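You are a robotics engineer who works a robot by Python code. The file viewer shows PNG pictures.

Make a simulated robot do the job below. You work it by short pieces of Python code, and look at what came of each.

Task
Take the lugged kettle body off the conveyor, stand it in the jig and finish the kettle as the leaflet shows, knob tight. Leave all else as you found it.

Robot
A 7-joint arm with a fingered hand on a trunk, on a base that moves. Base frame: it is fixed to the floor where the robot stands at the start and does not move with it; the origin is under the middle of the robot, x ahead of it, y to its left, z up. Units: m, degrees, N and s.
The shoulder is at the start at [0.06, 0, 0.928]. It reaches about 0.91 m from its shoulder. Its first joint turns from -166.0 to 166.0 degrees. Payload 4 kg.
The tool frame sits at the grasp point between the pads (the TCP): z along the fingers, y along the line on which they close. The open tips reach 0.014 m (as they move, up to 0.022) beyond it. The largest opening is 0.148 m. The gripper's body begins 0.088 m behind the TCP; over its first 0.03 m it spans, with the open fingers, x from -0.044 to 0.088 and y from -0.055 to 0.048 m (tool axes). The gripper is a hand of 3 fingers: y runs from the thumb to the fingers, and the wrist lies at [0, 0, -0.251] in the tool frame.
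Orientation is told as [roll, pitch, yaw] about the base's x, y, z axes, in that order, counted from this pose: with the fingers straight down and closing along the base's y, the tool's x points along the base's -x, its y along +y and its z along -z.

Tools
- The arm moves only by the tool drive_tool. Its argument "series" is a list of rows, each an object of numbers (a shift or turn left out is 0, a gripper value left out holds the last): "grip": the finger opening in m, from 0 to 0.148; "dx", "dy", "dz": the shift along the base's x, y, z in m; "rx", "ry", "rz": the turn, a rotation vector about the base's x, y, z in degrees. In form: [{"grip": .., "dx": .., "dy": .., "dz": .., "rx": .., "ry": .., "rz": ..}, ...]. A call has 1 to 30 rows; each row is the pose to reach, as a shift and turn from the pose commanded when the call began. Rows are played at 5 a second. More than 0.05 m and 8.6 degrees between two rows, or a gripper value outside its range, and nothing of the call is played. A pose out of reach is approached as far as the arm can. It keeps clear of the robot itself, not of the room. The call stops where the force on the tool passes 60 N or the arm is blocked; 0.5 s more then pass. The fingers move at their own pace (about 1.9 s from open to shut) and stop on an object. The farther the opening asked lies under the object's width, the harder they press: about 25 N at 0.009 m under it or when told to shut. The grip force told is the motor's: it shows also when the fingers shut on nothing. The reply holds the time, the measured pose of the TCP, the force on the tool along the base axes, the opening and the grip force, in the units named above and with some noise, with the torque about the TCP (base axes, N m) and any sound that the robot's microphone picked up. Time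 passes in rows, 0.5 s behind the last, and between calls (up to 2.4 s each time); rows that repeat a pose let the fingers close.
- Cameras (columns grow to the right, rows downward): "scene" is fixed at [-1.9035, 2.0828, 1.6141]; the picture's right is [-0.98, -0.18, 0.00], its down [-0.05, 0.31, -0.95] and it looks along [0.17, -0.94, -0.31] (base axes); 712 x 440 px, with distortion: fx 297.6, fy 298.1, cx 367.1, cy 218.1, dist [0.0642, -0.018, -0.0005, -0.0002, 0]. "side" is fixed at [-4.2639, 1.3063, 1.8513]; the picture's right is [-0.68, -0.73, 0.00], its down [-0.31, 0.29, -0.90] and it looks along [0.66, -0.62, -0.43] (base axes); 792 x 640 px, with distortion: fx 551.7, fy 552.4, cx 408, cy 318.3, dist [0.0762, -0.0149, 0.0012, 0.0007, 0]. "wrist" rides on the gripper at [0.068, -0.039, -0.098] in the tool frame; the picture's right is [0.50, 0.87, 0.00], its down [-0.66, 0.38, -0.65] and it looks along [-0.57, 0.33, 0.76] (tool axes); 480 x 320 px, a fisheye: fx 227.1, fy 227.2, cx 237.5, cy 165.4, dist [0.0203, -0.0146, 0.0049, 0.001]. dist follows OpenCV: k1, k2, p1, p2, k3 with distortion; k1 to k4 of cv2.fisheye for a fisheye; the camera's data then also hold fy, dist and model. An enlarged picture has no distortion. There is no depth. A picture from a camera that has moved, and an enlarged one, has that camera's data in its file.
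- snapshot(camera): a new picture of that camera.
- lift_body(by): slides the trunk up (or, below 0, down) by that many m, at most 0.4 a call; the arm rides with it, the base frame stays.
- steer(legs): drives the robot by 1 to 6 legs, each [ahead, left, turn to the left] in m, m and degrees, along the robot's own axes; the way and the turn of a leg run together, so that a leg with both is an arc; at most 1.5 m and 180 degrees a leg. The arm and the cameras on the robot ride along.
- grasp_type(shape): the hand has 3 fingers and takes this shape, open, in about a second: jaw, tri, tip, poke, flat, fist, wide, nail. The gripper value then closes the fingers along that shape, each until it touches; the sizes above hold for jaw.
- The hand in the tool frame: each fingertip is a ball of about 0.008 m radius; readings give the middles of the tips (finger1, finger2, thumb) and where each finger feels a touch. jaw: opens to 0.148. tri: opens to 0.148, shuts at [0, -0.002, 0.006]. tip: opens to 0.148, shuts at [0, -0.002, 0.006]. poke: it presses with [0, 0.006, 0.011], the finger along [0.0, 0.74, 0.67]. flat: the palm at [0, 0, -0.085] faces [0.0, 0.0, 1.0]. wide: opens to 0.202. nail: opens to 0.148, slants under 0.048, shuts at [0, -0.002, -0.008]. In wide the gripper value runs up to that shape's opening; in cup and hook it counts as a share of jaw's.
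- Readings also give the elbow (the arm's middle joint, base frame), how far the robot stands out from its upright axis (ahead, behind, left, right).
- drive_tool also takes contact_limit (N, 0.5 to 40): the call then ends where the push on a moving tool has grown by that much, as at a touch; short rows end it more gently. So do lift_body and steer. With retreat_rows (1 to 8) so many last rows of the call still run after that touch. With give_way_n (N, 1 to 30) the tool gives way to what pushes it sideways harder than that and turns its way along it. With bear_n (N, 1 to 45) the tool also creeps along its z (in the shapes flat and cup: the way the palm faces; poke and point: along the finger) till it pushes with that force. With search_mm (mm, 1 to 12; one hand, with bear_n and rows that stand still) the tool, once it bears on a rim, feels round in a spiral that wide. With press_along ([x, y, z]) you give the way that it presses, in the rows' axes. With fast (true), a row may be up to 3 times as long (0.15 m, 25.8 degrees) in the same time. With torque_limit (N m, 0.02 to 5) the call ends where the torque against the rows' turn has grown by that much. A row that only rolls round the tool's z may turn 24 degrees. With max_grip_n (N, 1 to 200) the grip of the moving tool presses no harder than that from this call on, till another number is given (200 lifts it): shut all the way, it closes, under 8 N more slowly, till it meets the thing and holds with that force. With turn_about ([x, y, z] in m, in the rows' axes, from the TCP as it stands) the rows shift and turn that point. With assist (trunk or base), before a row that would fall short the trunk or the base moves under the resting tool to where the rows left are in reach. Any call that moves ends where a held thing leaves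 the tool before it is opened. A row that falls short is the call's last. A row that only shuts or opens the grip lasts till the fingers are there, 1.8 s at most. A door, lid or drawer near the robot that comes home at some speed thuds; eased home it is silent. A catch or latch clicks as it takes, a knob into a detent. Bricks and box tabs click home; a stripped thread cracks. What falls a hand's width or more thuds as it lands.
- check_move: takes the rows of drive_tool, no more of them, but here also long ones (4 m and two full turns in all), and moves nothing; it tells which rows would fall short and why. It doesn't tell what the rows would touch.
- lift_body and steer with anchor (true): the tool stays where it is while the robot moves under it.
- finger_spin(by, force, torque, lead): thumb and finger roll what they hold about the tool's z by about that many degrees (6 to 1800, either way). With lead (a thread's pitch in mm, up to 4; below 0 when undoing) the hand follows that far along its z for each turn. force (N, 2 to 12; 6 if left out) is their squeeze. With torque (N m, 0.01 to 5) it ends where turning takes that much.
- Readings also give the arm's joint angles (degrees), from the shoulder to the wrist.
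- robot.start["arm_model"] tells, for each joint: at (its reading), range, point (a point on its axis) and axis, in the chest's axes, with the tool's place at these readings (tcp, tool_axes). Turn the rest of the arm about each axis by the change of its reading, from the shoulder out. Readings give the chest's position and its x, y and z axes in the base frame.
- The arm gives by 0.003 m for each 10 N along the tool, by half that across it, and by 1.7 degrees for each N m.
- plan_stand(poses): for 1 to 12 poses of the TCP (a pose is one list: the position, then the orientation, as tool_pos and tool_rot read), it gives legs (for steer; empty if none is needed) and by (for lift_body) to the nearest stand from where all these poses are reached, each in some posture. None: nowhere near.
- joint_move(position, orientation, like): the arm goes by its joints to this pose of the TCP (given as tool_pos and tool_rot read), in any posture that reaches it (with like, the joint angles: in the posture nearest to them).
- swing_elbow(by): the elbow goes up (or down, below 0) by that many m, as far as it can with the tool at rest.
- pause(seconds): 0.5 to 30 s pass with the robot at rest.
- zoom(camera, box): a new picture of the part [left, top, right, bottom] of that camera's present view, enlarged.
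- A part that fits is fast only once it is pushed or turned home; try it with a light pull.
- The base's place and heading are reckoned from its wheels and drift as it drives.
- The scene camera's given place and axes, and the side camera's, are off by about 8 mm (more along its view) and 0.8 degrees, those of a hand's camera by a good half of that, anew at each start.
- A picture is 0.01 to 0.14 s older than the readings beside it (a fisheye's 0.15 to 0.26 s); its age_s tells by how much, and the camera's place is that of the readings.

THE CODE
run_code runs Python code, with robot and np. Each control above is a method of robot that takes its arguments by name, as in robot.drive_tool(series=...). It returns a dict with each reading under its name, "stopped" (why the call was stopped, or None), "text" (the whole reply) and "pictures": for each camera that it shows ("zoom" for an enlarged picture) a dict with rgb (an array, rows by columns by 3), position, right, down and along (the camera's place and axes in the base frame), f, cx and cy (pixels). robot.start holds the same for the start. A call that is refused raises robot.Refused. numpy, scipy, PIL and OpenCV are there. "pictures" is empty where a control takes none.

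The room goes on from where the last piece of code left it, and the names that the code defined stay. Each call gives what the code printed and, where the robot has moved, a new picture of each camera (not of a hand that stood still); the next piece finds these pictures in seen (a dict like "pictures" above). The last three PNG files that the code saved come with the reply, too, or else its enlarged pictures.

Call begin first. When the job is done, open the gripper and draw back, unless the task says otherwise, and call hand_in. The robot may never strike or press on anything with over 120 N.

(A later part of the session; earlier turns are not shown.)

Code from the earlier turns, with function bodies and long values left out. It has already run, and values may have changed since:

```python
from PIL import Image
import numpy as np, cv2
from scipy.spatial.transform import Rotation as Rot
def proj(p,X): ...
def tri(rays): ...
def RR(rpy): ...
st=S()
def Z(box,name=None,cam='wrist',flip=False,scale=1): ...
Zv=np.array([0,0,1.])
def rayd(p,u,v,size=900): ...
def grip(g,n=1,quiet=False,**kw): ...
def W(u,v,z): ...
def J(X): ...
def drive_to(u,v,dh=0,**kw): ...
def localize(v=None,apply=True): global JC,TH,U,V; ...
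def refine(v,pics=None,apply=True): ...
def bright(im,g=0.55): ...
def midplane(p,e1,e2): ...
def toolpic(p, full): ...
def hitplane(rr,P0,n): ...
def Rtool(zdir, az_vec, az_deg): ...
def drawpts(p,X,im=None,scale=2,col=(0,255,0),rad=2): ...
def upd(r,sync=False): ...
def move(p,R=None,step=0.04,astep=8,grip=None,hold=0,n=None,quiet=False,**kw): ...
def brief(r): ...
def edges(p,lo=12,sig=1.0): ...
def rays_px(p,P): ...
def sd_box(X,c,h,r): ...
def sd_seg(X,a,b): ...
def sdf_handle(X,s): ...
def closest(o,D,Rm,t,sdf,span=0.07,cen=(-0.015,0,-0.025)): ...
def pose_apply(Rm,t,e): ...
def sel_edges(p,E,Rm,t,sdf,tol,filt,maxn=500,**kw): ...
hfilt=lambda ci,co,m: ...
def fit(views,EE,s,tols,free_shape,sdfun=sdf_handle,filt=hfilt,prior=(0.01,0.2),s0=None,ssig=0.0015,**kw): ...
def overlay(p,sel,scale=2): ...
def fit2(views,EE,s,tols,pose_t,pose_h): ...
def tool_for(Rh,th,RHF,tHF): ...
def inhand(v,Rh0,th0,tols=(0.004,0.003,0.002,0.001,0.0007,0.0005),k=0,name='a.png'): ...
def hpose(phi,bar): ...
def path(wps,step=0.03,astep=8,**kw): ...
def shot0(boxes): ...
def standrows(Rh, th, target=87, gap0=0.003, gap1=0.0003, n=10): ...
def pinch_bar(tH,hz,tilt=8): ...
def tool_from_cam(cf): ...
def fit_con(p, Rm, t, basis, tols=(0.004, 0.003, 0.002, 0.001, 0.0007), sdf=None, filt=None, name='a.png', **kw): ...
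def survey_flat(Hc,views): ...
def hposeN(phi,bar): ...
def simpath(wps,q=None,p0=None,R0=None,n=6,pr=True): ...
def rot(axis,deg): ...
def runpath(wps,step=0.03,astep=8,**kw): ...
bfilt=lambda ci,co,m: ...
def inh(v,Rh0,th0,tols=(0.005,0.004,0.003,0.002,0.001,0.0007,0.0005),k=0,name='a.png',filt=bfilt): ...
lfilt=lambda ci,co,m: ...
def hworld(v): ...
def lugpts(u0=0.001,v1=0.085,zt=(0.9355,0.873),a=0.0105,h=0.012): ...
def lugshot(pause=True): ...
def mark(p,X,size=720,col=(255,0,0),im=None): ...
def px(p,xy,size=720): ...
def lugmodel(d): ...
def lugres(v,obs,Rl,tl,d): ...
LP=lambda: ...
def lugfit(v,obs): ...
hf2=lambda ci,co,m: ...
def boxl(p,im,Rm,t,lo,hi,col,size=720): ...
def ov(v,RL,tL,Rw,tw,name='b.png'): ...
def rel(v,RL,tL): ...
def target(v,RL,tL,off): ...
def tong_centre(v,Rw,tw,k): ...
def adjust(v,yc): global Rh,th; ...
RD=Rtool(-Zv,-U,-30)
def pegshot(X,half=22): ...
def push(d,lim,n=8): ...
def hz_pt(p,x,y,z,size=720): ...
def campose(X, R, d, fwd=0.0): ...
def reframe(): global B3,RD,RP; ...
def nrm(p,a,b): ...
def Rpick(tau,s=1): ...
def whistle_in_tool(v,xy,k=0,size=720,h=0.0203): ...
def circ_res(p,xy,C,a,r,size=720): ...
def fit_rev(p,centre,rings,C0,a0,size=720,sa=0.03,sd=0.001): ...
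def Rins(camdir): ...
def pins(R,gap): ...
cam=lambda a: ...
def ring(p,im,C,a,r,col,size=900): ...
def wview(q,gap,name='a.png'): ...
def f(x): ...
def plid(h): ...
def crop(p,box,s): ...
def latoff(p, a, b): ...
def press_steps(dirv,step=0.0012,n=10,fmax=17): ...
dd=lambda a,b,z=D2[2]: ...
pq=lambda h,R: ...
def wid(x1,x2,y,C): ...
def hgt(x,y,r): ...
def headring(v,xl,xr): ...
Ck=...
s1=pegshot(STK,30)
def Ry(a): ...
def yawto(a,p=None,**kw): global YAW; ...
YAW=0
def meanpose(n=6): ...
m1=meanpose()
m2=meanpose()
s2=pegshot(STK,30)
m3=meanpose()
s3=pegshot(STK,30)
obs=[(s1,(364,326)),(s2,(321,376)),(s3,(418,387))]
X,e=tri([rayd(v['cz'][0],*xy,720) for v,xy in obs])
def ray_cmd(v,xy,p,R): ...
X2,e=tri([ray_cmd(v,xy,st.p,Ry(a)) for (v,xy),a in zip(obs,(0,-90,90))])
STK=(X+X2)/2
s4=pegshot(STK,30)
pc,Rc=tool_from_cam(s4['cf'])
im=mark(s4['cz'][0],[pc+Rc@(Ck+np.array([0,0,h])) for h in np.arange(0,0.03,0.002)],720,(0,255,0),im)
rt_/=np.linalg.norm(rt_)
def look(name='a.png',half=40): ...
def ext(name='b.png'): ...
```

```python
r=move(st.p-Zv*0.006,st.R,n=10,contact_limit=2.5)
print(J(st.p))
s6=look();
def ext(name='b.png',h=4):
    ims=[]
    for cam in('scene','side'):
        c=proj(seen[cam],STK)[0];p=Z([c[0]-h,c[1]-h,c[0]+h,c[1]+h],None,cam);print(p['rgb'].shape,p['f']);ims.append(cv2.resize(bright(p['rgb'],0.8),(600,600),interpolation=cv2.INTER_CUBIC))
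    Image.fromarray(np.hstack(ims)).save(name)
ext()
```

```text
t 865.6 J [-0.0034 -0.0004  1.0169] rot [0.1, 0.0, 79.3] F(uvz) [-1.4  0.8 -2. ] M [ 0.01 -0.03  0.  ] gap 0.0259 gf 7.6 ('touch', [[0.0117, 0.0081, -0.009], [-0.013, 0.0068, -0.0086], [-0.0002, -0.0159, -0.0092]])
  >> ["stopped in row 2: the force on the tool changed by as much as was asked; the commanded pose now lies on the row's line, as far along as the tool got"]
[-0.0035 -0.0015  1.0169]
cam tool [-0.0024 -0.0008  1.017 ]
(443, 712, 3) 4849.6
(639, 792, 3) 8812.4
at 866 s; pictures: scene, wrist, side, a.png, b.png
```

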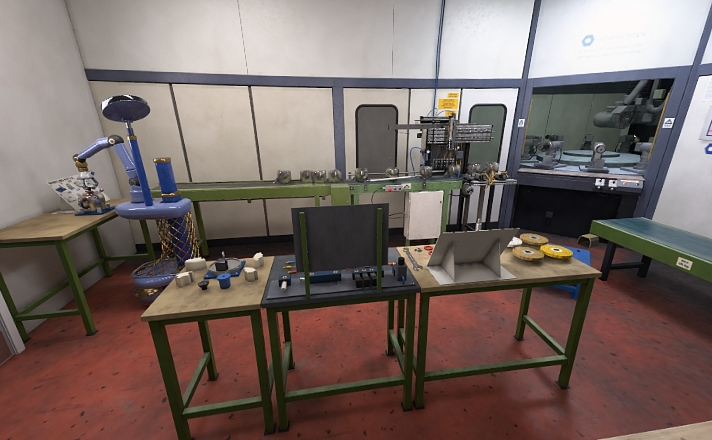

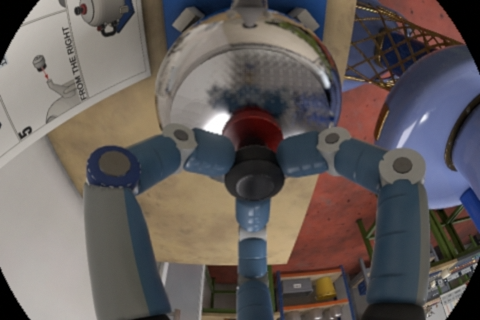

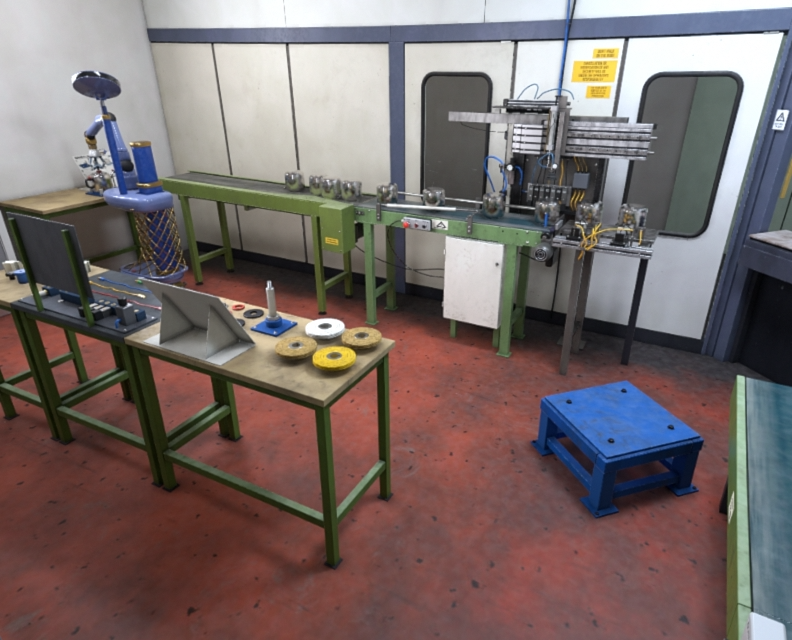

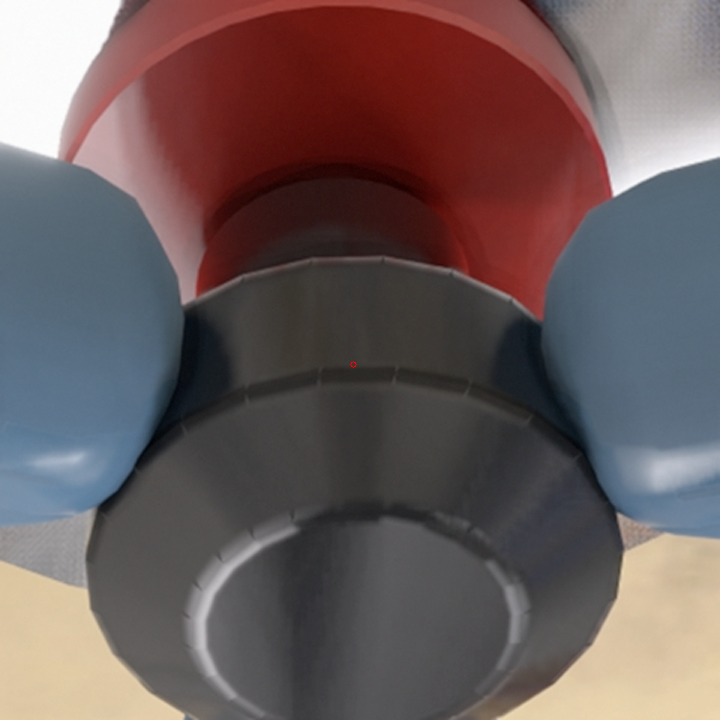

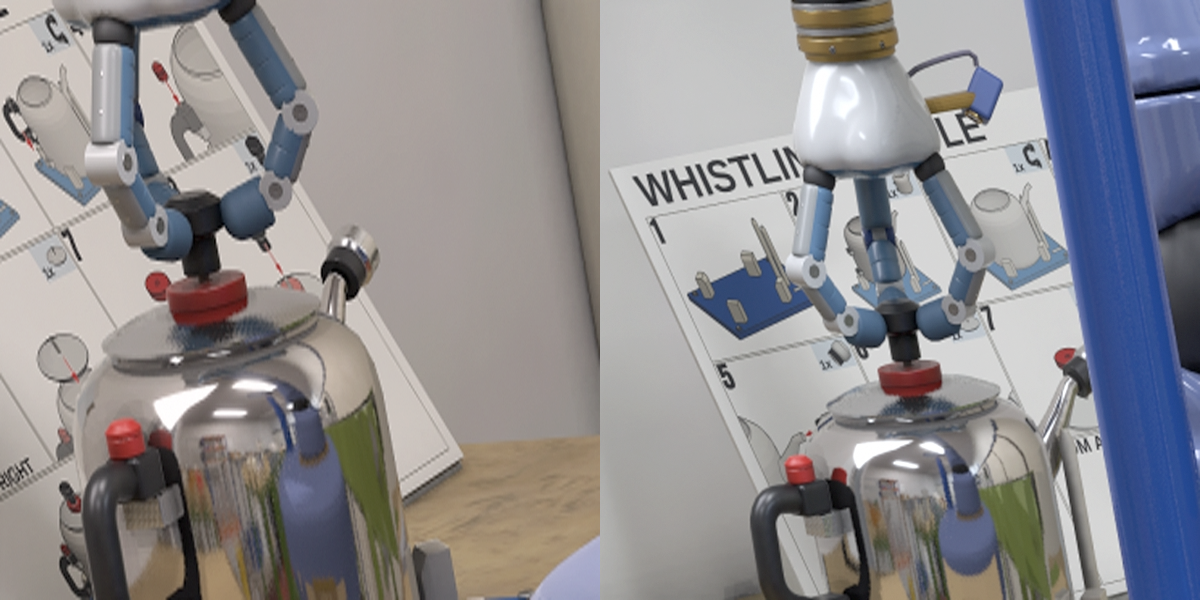

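```python
r=upd(robot.pause(seconds=1.5));brief(r);print(r['text'])
r=press_steps(-Zv,0.0005,4,fmax=3)
```

```text
t 867.6 J [-0.0034 -0.0005  1.0169] rot [0.1, 0.0, 79.3] F(uvz) [-1.  -0.  -1.5] M [0. 0. 0.] gap 0.0259 gf 8.1 ('touch', [[0.0118, 0.0079, -0.0083], [-0.0137, 0.0074, -0.0076], [-0.0002, -0.0168, -0.0085]])
time: 867.6
tool_pos: [0.7803, -0.0202, 1.0169]
tool_rot: [0.1, 0.0, 79.3]
force: [-0.3, -0.4, -1.0]
mean force: [-0.94, -0.36, -1.47]
moment: [0.0, 0.0, 0.0]
finger_gap: 0.0259
grasp_force: 8.1
shape: nail
fingertips: [[0.018, 0.0104, -0.009], [-0.0189, 0.0092, -0.0077], [0.0003, -0.0211, -0.0099]]
touch: [[0.0118, 0.0079, -0.0083], [-0.0137, 0.0074, -0.0076], [-0.0002, -0.0168, -0.0085]]
joint angles: [12.8, 7.8, 8.8, 113.5, -1.3, 59.0, -153.1]
elbow: [0.4958, -0.1017, 1.4062]
trunk travel left (down, up): [-0.511, 0.079]
robot x, y, heading: [0.3606, -0.1412, 19.5]
stands out: [0.503, 0.328, 0.356, 0.3]
chest position: [0.3614, -0.138, 1.0752]
chest axes: [[0.9413, 0.3377, 0.0], [-0.3377, 0.9413, -0.0001], [0.0, 0.0001, 1.0]]
[-0.0033  0.0007  1.018 ] [-1.1 -0.3 -0.2] 7.8 0.0259 [] None
[-0.0029  0.0007  1.0176] [-2.  -0.5  2.1] 7.8 0.026 [] None
[-0.0025 -0.0022  1.0162] [-1.5  0.4  2.8] 8.0 0.0262 [] None
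[-0.0025 -0.0021  1.0159] [-0.7 -0.   5.2] 7.8 0.0264 [] None
at 871 s; pictures: scene, wrist, side
```

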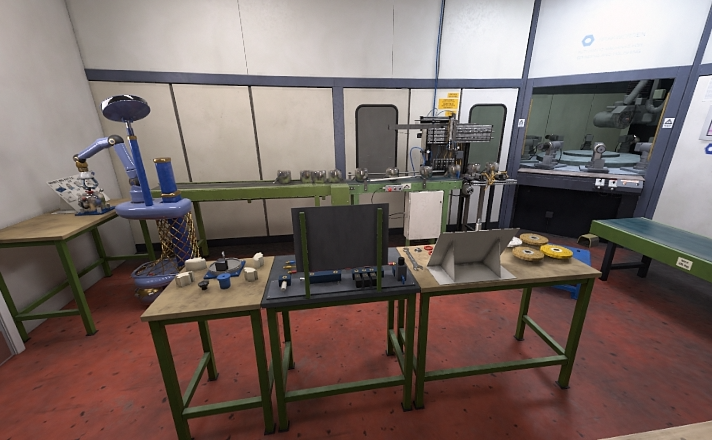

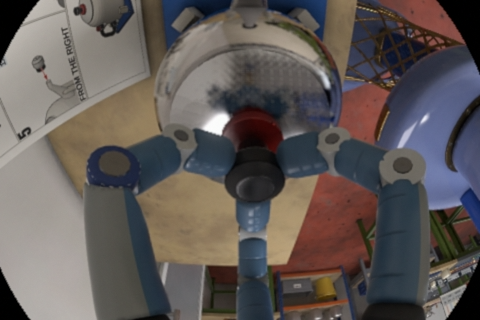

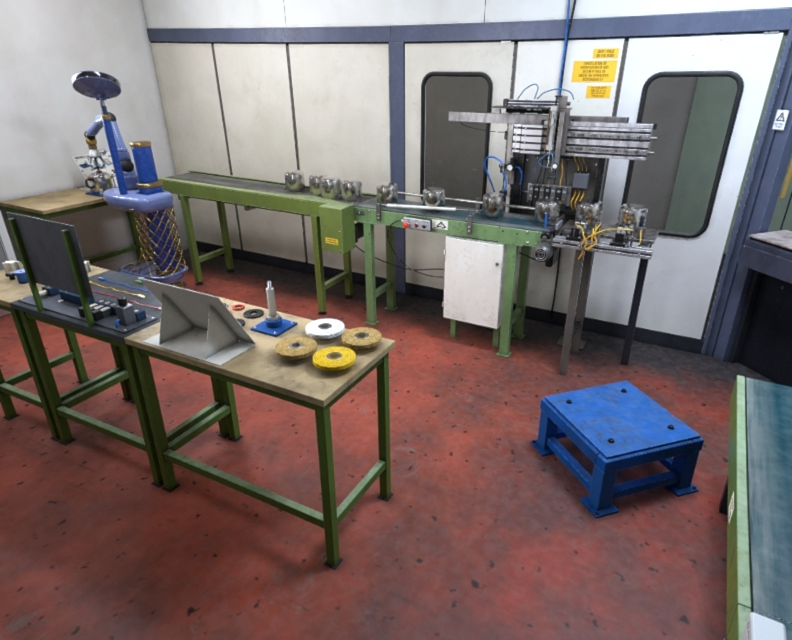

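```python
r=move(st.p+Zv*0.0008,st.R,n=1,hold=2)
def screw(deg,pitch=0.001,per=12,tl=0.15,**kw):
    global YAW
    n=int(np.ceil(abs(deg)/per))
    rows=[dict(dz=float(-pitch*deg/360*i/n),rz=float(-deg*i/n)) for i in range(1,n+1)]
    if tl: kw['torque_limit']=tl
    r=robot.drive_tool(series=rows,**kw);st.last=r
    done=deg
    if r['stopped']:
        dd=Rot.from_matrix(RR(r['tool_rot'])@st.R.T).as_rotvec(degrees=True)[2]
        done=(-dd)%360 if deg>0 else -(dd%360)
        if abs(done)>abs(deg)+15: done-=360*np.sign(deg)
    YAW-=done;st.R=Ry(YAW);st.p=st.p-Zv*pitch*done/360
    brief(r);print('done',round(done,1),'YAW',round(YAW,1),'j7',r['joint angles'][6]);return r
r=screw(120,per=8)
r=upd(robot.pause(seconds=1));brief(r)
s7=look()
```

```text
t 871.8 J [-0.0025 -0.0021  1.016 ] rot [0.1, 0.0, 79.3] F(uvz) [-0.5  0.   3. ] M [-0.02  0.02 -0.01] gap 0.0264 gf 8.1 ('touch', [[0.0122, 0.0083, -0.009], [-0.0127, 0.0072, -0.0091], [-0.0002, -0.0164, -0.0092]])
t 875.2 J [-0.0021 -0.0023  1.0161] rot [-0.2, -0.2, -40.7] F(uvz) [ 2.1 -1.4  0.6] M [-0.01  0.04  0.04] gap 0.0268 gf 6.1 ('touch', [[0.0114, 0.007, -0.009], [-0.0126, 0.0076, -0.0087], [0.0001, -0.0162, -0.0096]])
done 120 YAW -30 j7 -34.0
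t 876.2 J [-0.0023 -0.0022  1.0161] rot [-0.2, -0.2, -40.5] F(uvz) [ 2.  -0.7  1. ] M [ 0.01 -0.01  0.04] gap 0.0264 gf 7.8 ('touch', [[0.0116, 0.008, -0.009], [-0.0138, 0.0067, -0.0097], [-0.0002, -0.0162, -0.0088]])
cam tool [-0.0033 -0.0011  1.0163]
at 877 s; pictures: scene, wrist, side, a.png
```

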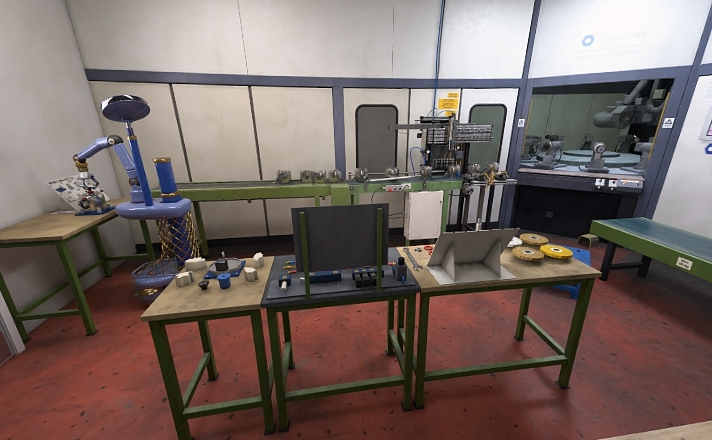

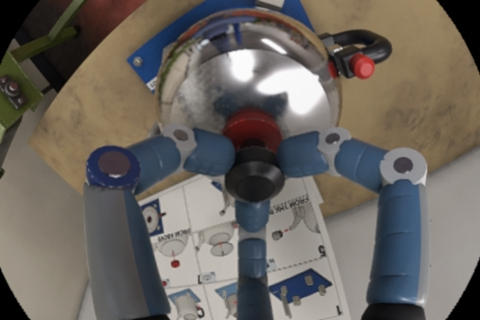

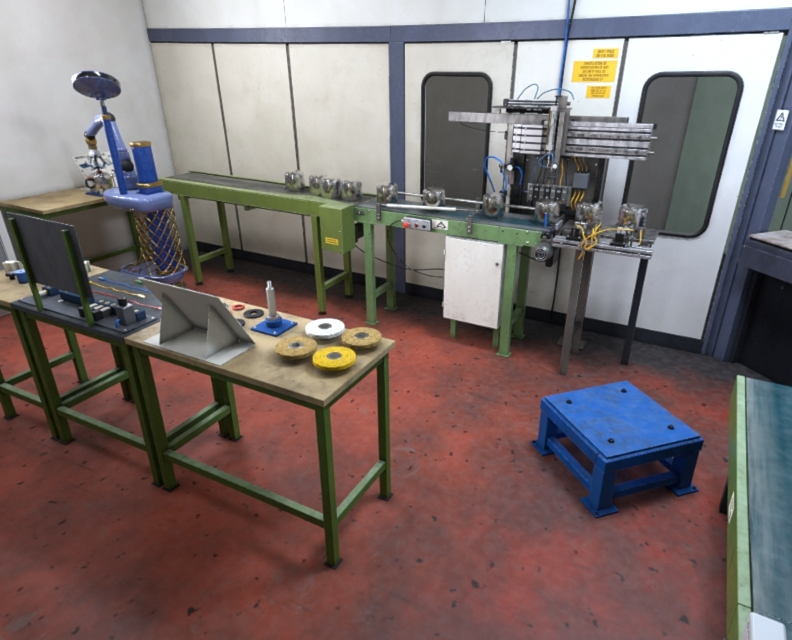

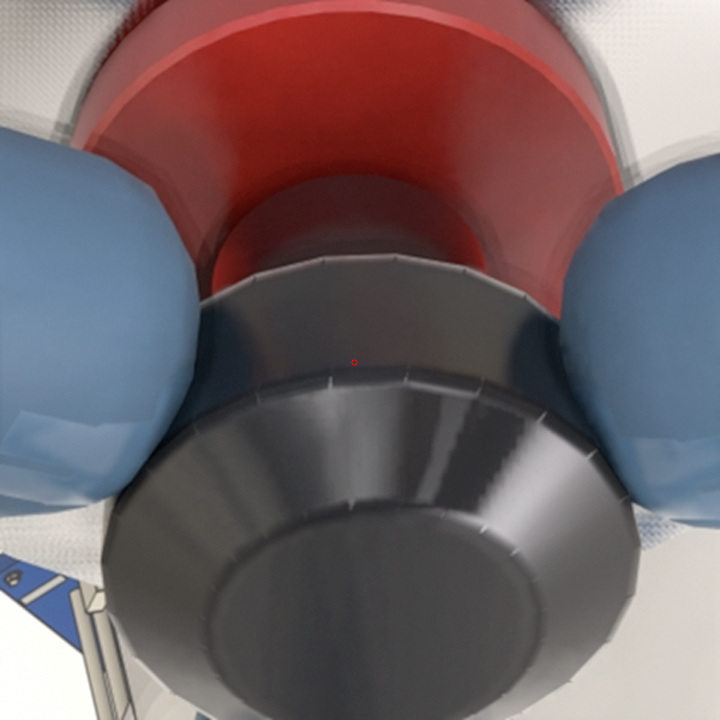

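```python
r=screw(96,pitch=0.0015,per=8)
r=upd(robot.pause(seconds=1));brief(r)
r=screw(96,pitch=0.0015,per=8)
r=upd(robot.pause(seconds=1));brief(r)
s8=look();ext()
```

```text
t 879.6 J [-0.0015 -0.0019  1.0166] rot [-0.1, -0.3, -136.7] F(uvz) [ 0.3 -2.2  3.8] M [0.03 0.01 0.07] gap 0.0265 gf 8.2 ('touch', [[0.012, 0.0074, -0.0087], [-0.013, 0.0073, -0.0092], [-0.0001, -0.0146, -0.0096]])
done 96 YAW -126 j7 60.5
t 880.6 J [-0.0015 -0.0017  1.0166] rot [-0.1, -0.3, -136.7] F(uvz) [ 0.5 -2.2  2.6] M [ 0.01  0.02 -0.01] gap 0.0265 gf 7.6 ('touch', [[0.0121, 0.0086, -0.0098], [-0.0124, 0.008, -0.009], [-0.0004, -0.0151, -0.0093]])
t 883.5 J [-0.0017 -0.0018  1.0166] rot [0.1, 0.0, 127.4] F(uvz) [-0.8 -0.2  0.8] M [-0.01 -0.01 -0.01] gap 0.0264 gf 7.5 ('touch', [[0.0126, 0.0078, -0.0092], [-0.0129, 0.0072, -0.0083], [0.0007, -0.0151, -0.0097]])
done 96 YAW -222 j7 155.0
t 884.5 J [-0.0016 -0.0019  1.0164] rot [0.1, 0.0, 127.5] F(uvz) [-2.  -0.1  0.9] M [-0.01  0.    0.01] gap 0.0264 gf 8.2 ('touch', [[0.0124, 0.0081, -0.0084], [-0.0137, 0.0085, -0.009], [0.0, -0.0142, -0.0086]])
cam tool [-0.0028 -0.0015  1.0159]
(443, 712, 3) 4849.6
(639, 792, 3) 8812.4
at 885 s; pictures: scene, wrist, side, a.png, b.png
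```

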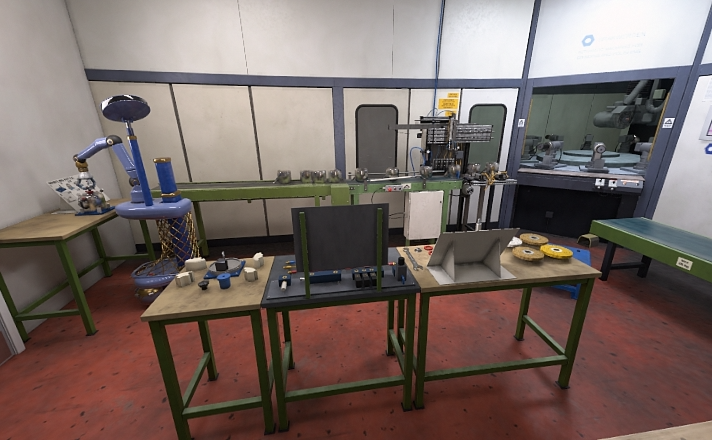

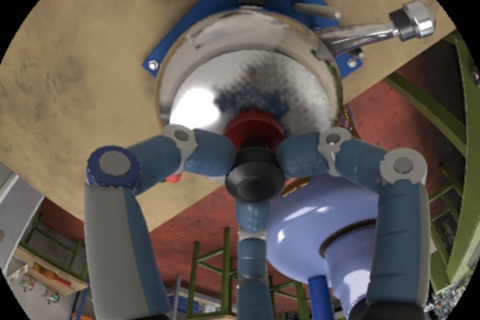

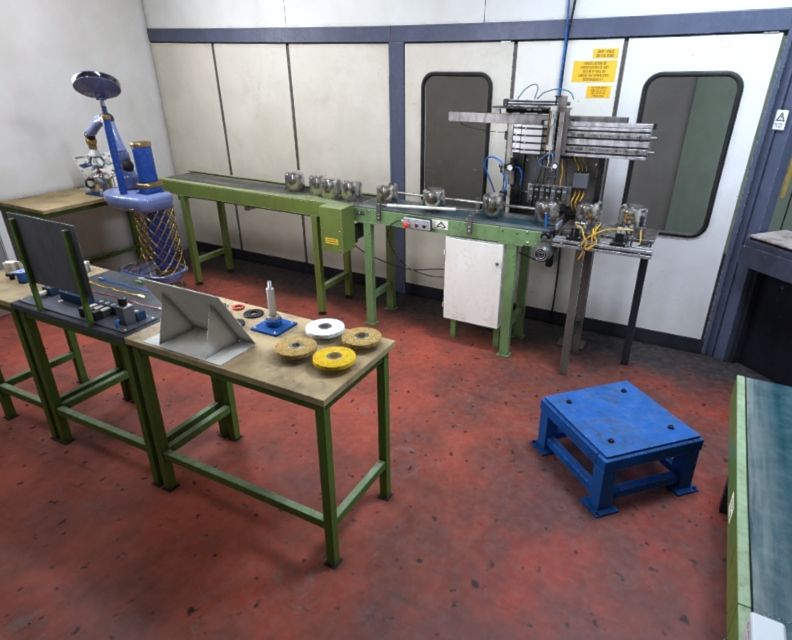

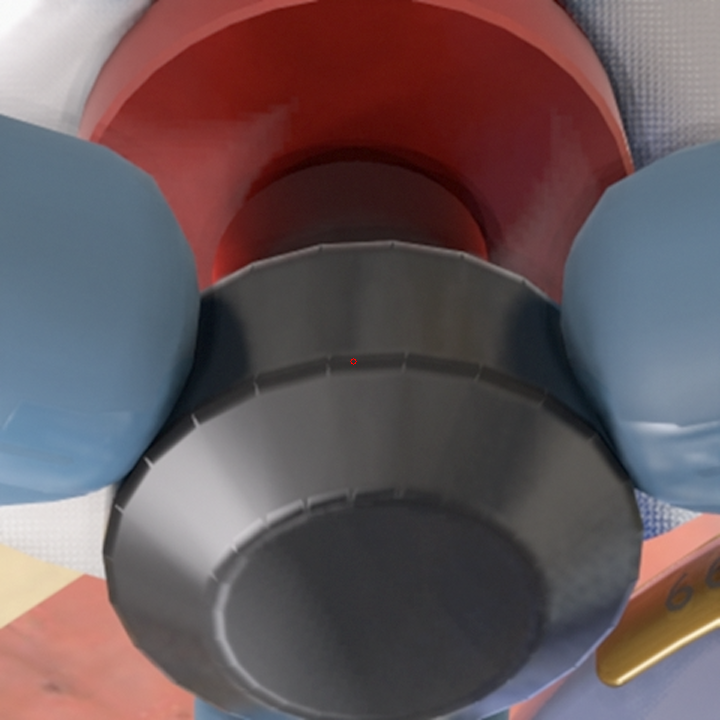

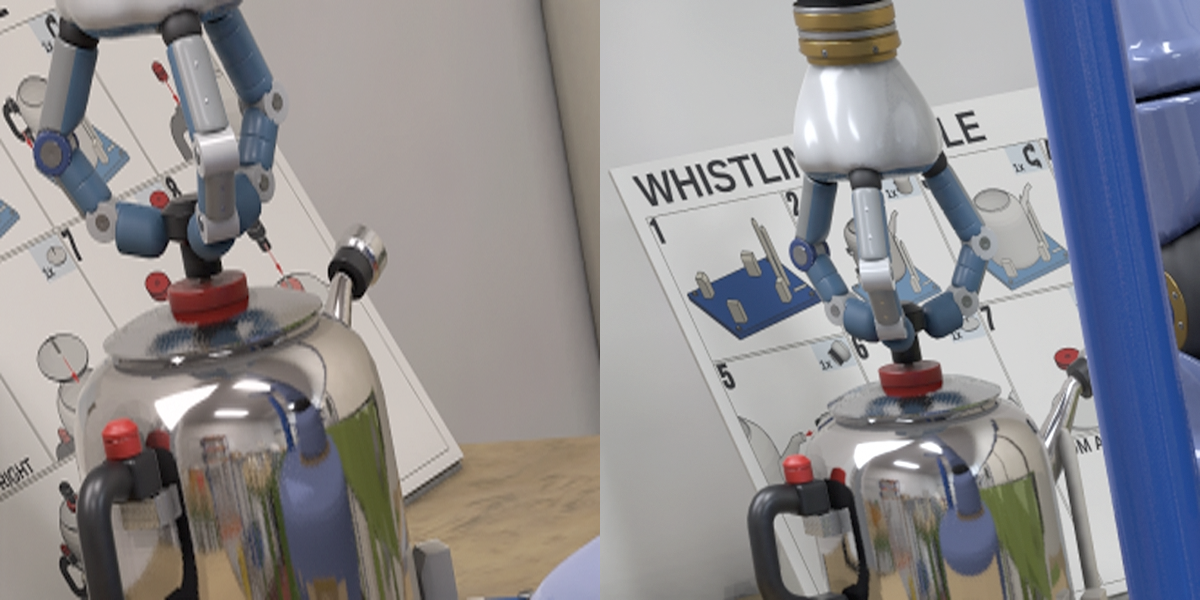

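```python
def rewind(a=90):
    r=grip(0.040,n=2,quiet=True)
    r=yawto(a)
    return r
def regrip(f=8):
    r=grip(0.0,n=3,max_grip_n=f,quiet=True);r=upd(robot.pause(seconds=0.8));brief(r);return r
rewind()
s9=look('a.png')
regrip()
r=screw(312,pitch=0.0012,per=11)
r=upd(robot.pause(seconds=1));brief(r)
s10=look('c.png');ext()
```

```text
t 891.9 J [-0.0029 -0.0022  1.0157] rot [0.2, 0.2, 79.7] F(uvz) [-0.2  0.4 -0.2] M [-0.   -0.01 -0.02] gap 0.04 gf 0.1
[13.2, 8.1, 9.3, 113.6, -1.6, 58.7, -153.1]
cam tool [-0.0014 -0.0029  1.0149]
t 894.8 J [-0.0018 -0.0009  1.0144] rot [0.1, 0.1, 79.3] F(uvz) [-1.2  0.3 -0. ] M [-0.03 -0.01  0.04] gap 0.0264 gf 7.5 ('touch', [[0.0127, 0.0081, -0.0092], [-0.0126, 0.0071, -0.0092], [-0.0001, -0.0147, -0.0092]])
t 901.0 J [-0.0027 -0.0019  1.0143] rot [0.0, -0.1, 127.4] F(uvz) [-0.2 -0.8 -0.2] M [ 0.05 -0.02  0.01] gap 0.0269 gf 5.7 ('touch', [[0.0128, 0.0066, -0.0092], [-0.0127, 0.0074, -0.0092], [0.001, -0.0152, -0.0082]])
done 312 YAW -222 j7 155.1
t 902.0 J [-0.0027 -0.0019  1.0143] rot [0.0, 0.1, 127.7] F(uvz) [-0.7  0.2  0.1] M [0.01 0.01 0.02] gap 0.0269 gf 5.5 ('touch', [[0.0132, 0.0071, -0.0089], [-0.0137, 0.0069, -0.0088], [0.0002, -0.0153, -0.0078]])
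cam tool [-0.0023 -0.0012  1.0135]
(443, 712, 3) 4849.6
(639, 792, 3) 8812.4
at 903 s; pictures: scene, wrist, side, a.png, c.png, b.png
```

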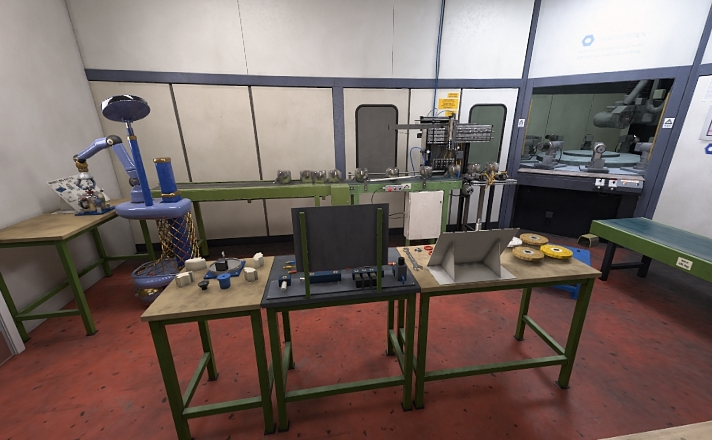

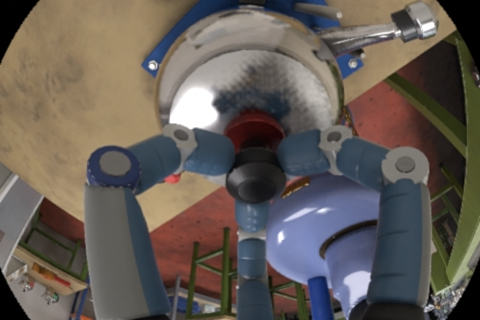

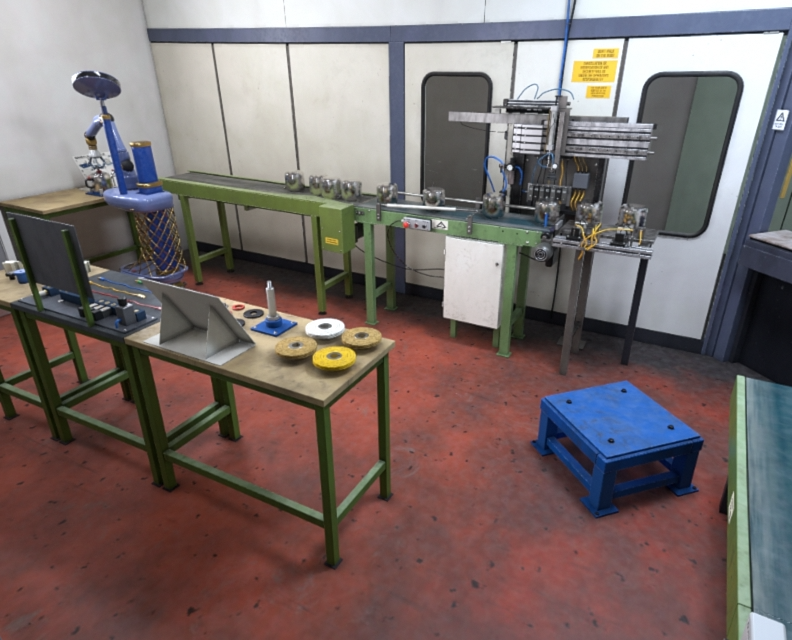

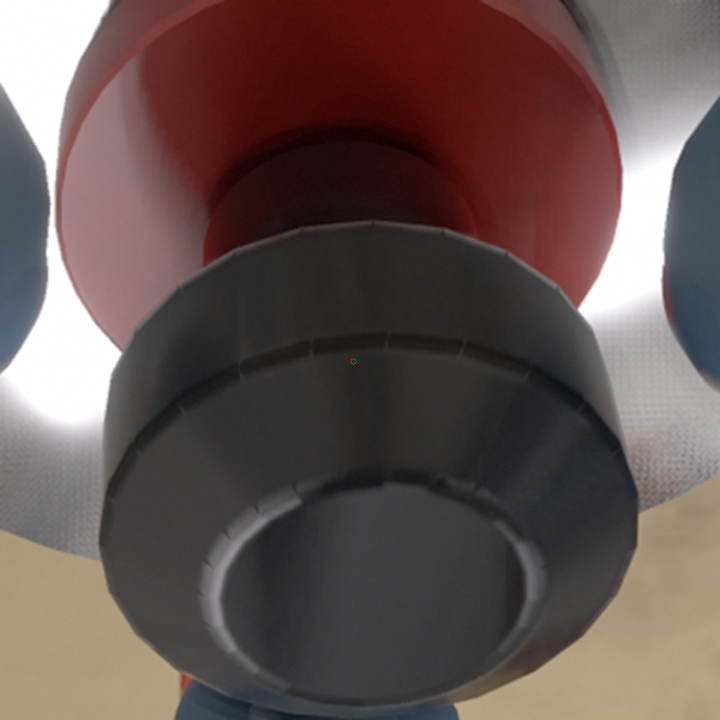

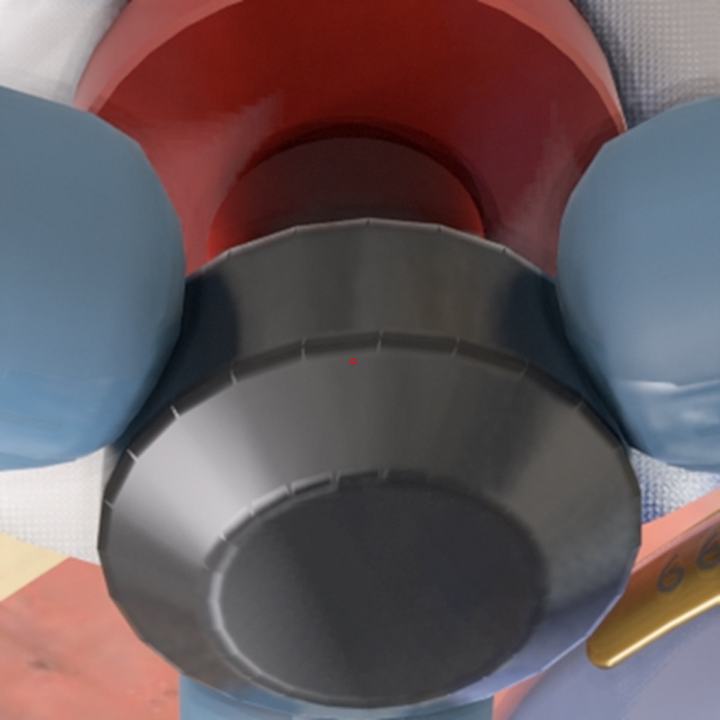

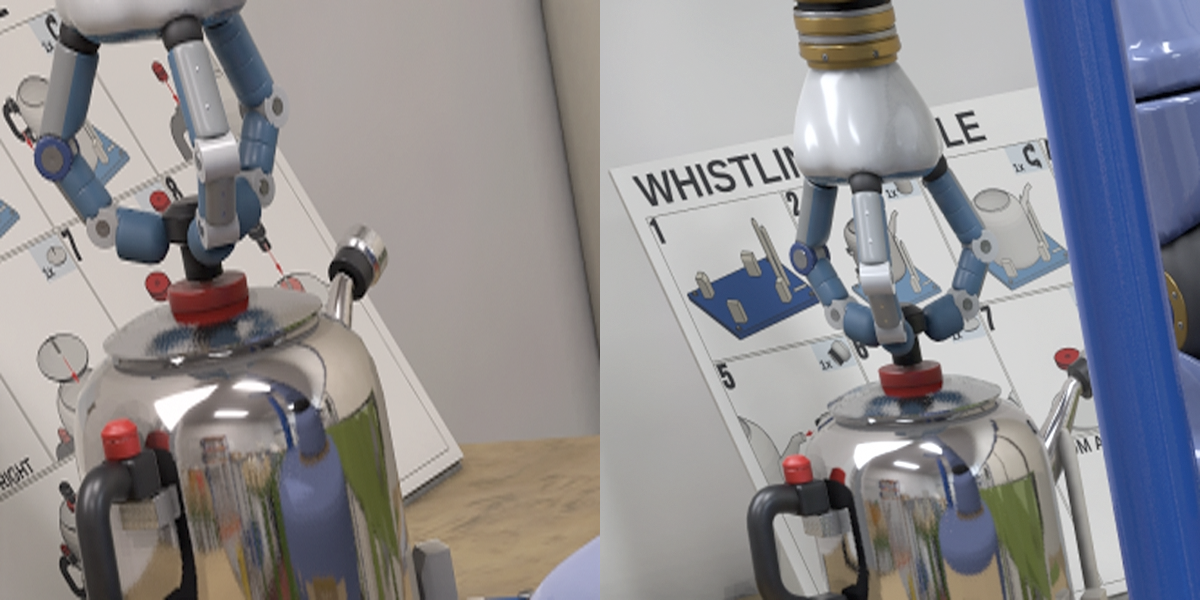

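```python
r=grip(0.040,n=2,quiet=True);r=yawto(90,st.p+Zv*0.0006)
regrip()
r=screw(312,pitch=0.0011,per=11,tl=0.12)
r2=upd(robot.pause(seconds=1));brief(r2)
if not r['stopped']:
    rewind();regrip()
    r=screw(312,pitch=0.0011,per=11,tl=0.12)
    r2=upd(robot.pause(seconds=1));brief(r2)
s11=look('a.png');ext()
```

```text
t 909.8 J [-0.0014 -0.0004  1.0148] rot [0.2, 0.2, 79.8] F(uvz) [-0.4  0.4  0.2] M [-0.01 -0.02 -0.01] gap 0.0392 gf 0.0
[13.5, 8.1, 9.6, 113.5, -1.7, 58.7, -153.1]
t 911.7 J [-0.0016  0.      1.0144] rot [0.2, 0.2, 79.6] F(uvz) [-1.5  0.8  0.1] M [-0.03  0.02  0.01] gap 0.0275 gf 6.1 ('touch', [[0.0133, 0.0068, -0.0083], [-0.0133, 0.0072, -0.0077], [0.0008, -0.0148, -0.0082]])
t 918.0 J [-0.003  -0.001   1.0147] rot [0.4, 0.1, 127.1] F(uvz) [-0.1 -0.1  0.5] M [-0.03 -0.03  0.02] gap 0.0276 gf 5.7 ('touch', [[0.0131, 0.0067, -0.009], [-0.0137, 0.007, -0.0088], [-0.0003, -0.0153, -0.0089]])
done 312 YAW -222 j7 155.3
t 919.0 J [-0.003  -0.001   1.0146] rot [0.3, 0.0, 127.4] F(uvz) [-0.4  0.4  0. ] M [ 0.   -0.02  0.04] gap 0.0279 gf 4.9 ('touch', [[0.0131, 0.0069, -0.0092], [-0.0129, 0.0068, -0.0094], [0.0011, -0.0149, -0.009]])
t 925.9 J [-0.0034 -0.0018  1.0141] rot [0.3, 0.0, 79.7] F(uvz) [-0.2  0.2  0.2] M [ 0.01 -0.01  0.  ] gap 0.0392 gf 0.1
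[13.9, 8.1, 9.7, 113.8, -1.4, 58.4, -153.4]
t 928.2 J [-0.0036 -0.0015  1.0139] rot [0.3, 0.0, 79.3] F(uvz) [-0.4  1.2 -0. ] M [-0.02 -0.02 -0.01] gap 0.0267 gf 5.8 ('touch', [[0.0117, 0.007, -0.0092], [-0.0145, 0.0074, -0.0082], [-0.0005, -0.0145, -0.0089]])
t 934.4 J [-0.0032 -0.0006  1.0121] rot [0.0, 0.2, 127.5] F(uvz) [-1.9 -1.1  0. ] M [-0.03 -0.02  0.05] gap 0.0271 gf 5.7 ('touch', [[0.0119, 0.0074, -0.0091], [-0.0144, 0.007, -0.0089], [-0.0013, -0.0153, -0.0091]])
done 312 YAW -222 j7 155.2
t 935.4 J [-0.0033 -0.0006  1.0121] rot [0.1, 0.2, 127.7] F(uvz) [-1.5 -0.6 -0.2] M [ 0.02 -0.03  0.  ] gap 0.0271 gf 5.9 ('touch', [[0.0119, 0.0073, -0.0088], [-0.0136, 0.0062, -0.0093], [-0.0008, -0.0155, -0.0094]])
cam tool [-0.003  -0.0019  1.0125]
(443, 712, 3) 4849.6
(639, 792, 3) 8812.4
at 936 s; pictures: scene, wrist, side, a.png, b.png
```

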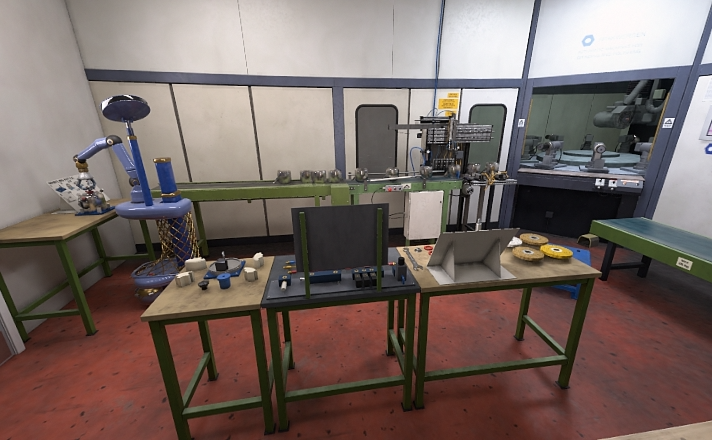

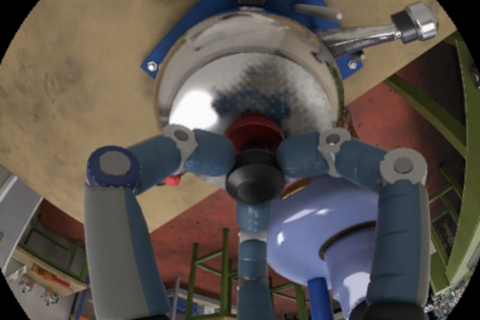

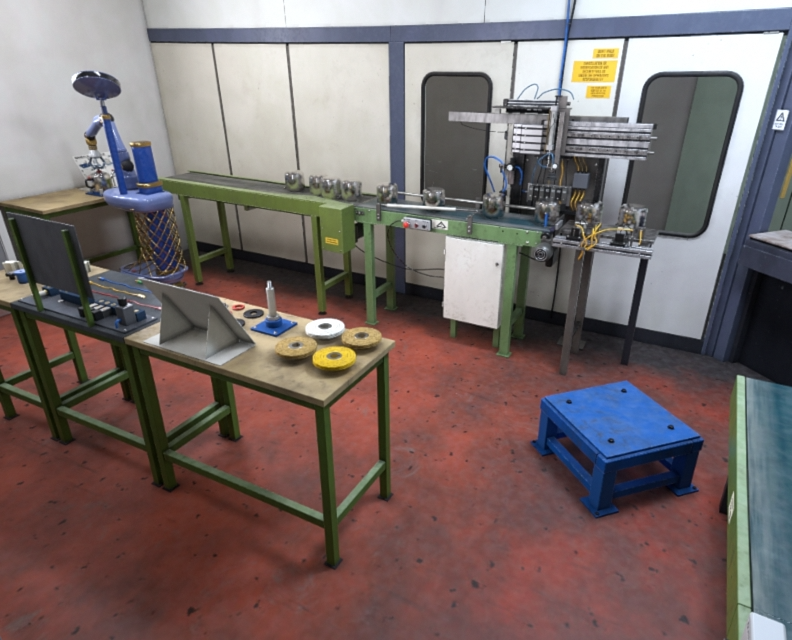

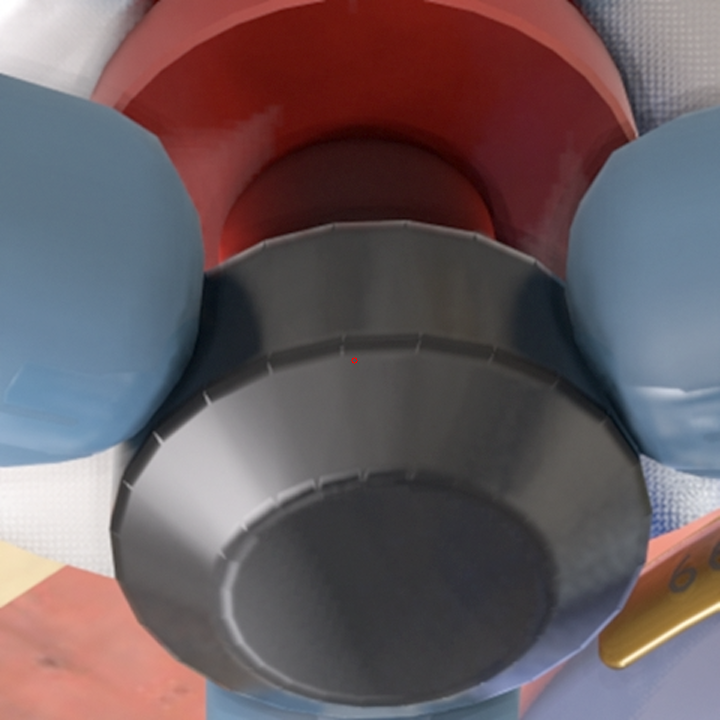

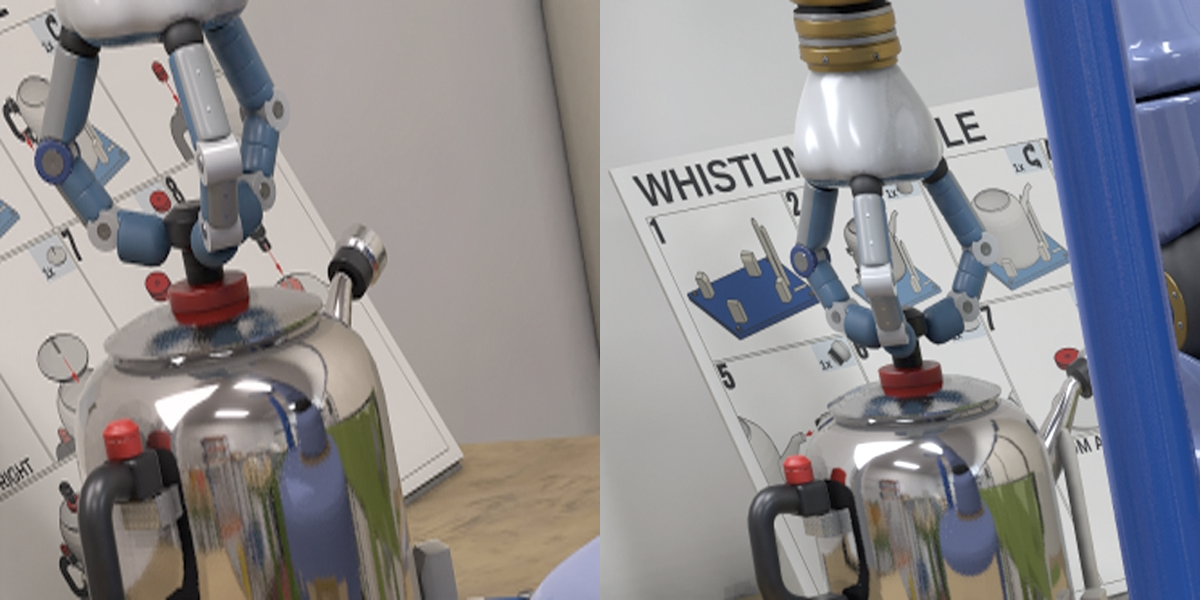

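```python
r=grip(0.040,n=2,quiet=True);r=yawto(90,st.p+Zv*0.0008)
regrip(12)
for i in range(6):
    r=screw(52,pitch=0.001,per=6,tl=0.12)
    if r['stopped']: break
r2=upd(robot.pause(seconds=1));brief(r2)
s12=look('a.png');ext()
```

```text
t 942.9 J [-0.0021 -0.0002  1.0118] rot [0.2, 0.1, 79.8] F(uvz) [-0.3  0.5  0.1] M [-0.01 -0.04  0.02] gap 0.0403 gf 0.0
[13.9, 8.1, 10.0, 114.0, -1.5, 58.2, -153.2]
t 945.5 J [-0.0022 -0.0003  1.0117] rot [0.0, -0.1, 79.4] F(uvz) [-1.   0.5  0.1] M [ 0.01 -0.03 -0.01] gap 0.0261 gf 12.5 ('touch', [[0.0134, 0.007, -0.0088], [-0.013, 0.0071, -0.0086], [0.0, -0.0149, -0.0092]])
t 947.7 J [-0.0019 -0.0002  1.0135] rot [-0.1, -0.2, 27.4] F(uvz) [ 0.4 -0.1  0.2] M [-0.04 -0.04  0.02] gap 0.026 gf 11.7 ('touch', [[0.0126, 0.0071, -0.0092], [-0.013, 0.0068, -0.0093], [0.0, -0.0146, -0.0087]])
done 52 YAW 38 j7 -101.4
t 950.5 J [-0.003  -0.0012  1.0132] rot [0.0, 0.0, -24.5] F(uvz) [ 0.2 -0.2 -1.8] M [-0.01  0.03  0.01] gap 0.0262 gf 12.1 ('touch', [[0.0131, 0.0069, -0.0095], [-0.0131, 0.0072, -0.0086], [0.0004, -0.0146, -0.0093]])
done 52 YAW -14 j7 -50.1
t 952.8 J [-0.0026 -0.0012  1.0131] rot [0.3, -0.4, -76.4] F(uvz) [ 1.3  0.2 -0.2] M [0.   0.   0.08] gap 0.0262 gf 11.8 ('touch', [[0.0127, 0.007, -0.009], [-0.0134, 0.0066, -0.0089], [0.0, -0.0154, -0.008]])
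done 52 YAW -66 j7 1.5
t 955.0 J [-0.0028 -0.0005  1.0123] rot [0.1, -0.1, -128.2] F(uvz) [ 0.8 -1.   0. ] M [0.02 0.02 0.2 ] gap 0.0261 gf 12.1 ('touch', [[0.0132, 0.0071, -0.0085], [-0.0124, 0.0075, -0.0091], [0.0, -0.0154, -0.0089]])
done 52 YAW -118 j7 52.4
t 957.9 J [-0.0019 -0.0008  1.0132] rot [0.1, -0.4, -179.8] F(uvz) [ 0.7  1.3 -0.5] M [0.03 0.02 0.26] gap 0.0258 gf 12.3 ('touch', [[0.0128, 0.0071, -0.009], [-0.0117, 0.0064, -0.0089], [0.0005, -0.0158, -0.0082]])
done 52 YAW -170 j7 103.1
t 960.0 J [-0.0029 -0.0003  1.0137] rot [0.2, -0.3, 127.9] F(uvz) [3.  0.9 0.3] M [0.02 0.05 0.27] gap 0.0258 gf 12.0 ('touch', [[0.0143, 0.005, -0.0094], [-0.0133, 0.0057, -0.0096], [0.0002, -0.017, -0.0096]])
done 52 YAW -222 j7 154.6
t 961.0 J [-0.0029 -0.0004  1.0137] rot [0.2, -0.4, 127.6] F(uvz) [2.5 1.1 0.6] M [ 0.01 -0.    0.2 ] gap 0.0258 gf 12.5 ('touch', [[0.0127, 0.0062, -0.0094], [-0.0125, 0.0051, -0.0095], [0.0001, -0.0169, -0.009]])
cam tool [-0.0031 -0.0003  1.0136]
(443, 712, 3) 4849.6
(639, 792, 3) 8812.4
at 961 s; pictures: scene, wrist, side, a.png, b.png
```

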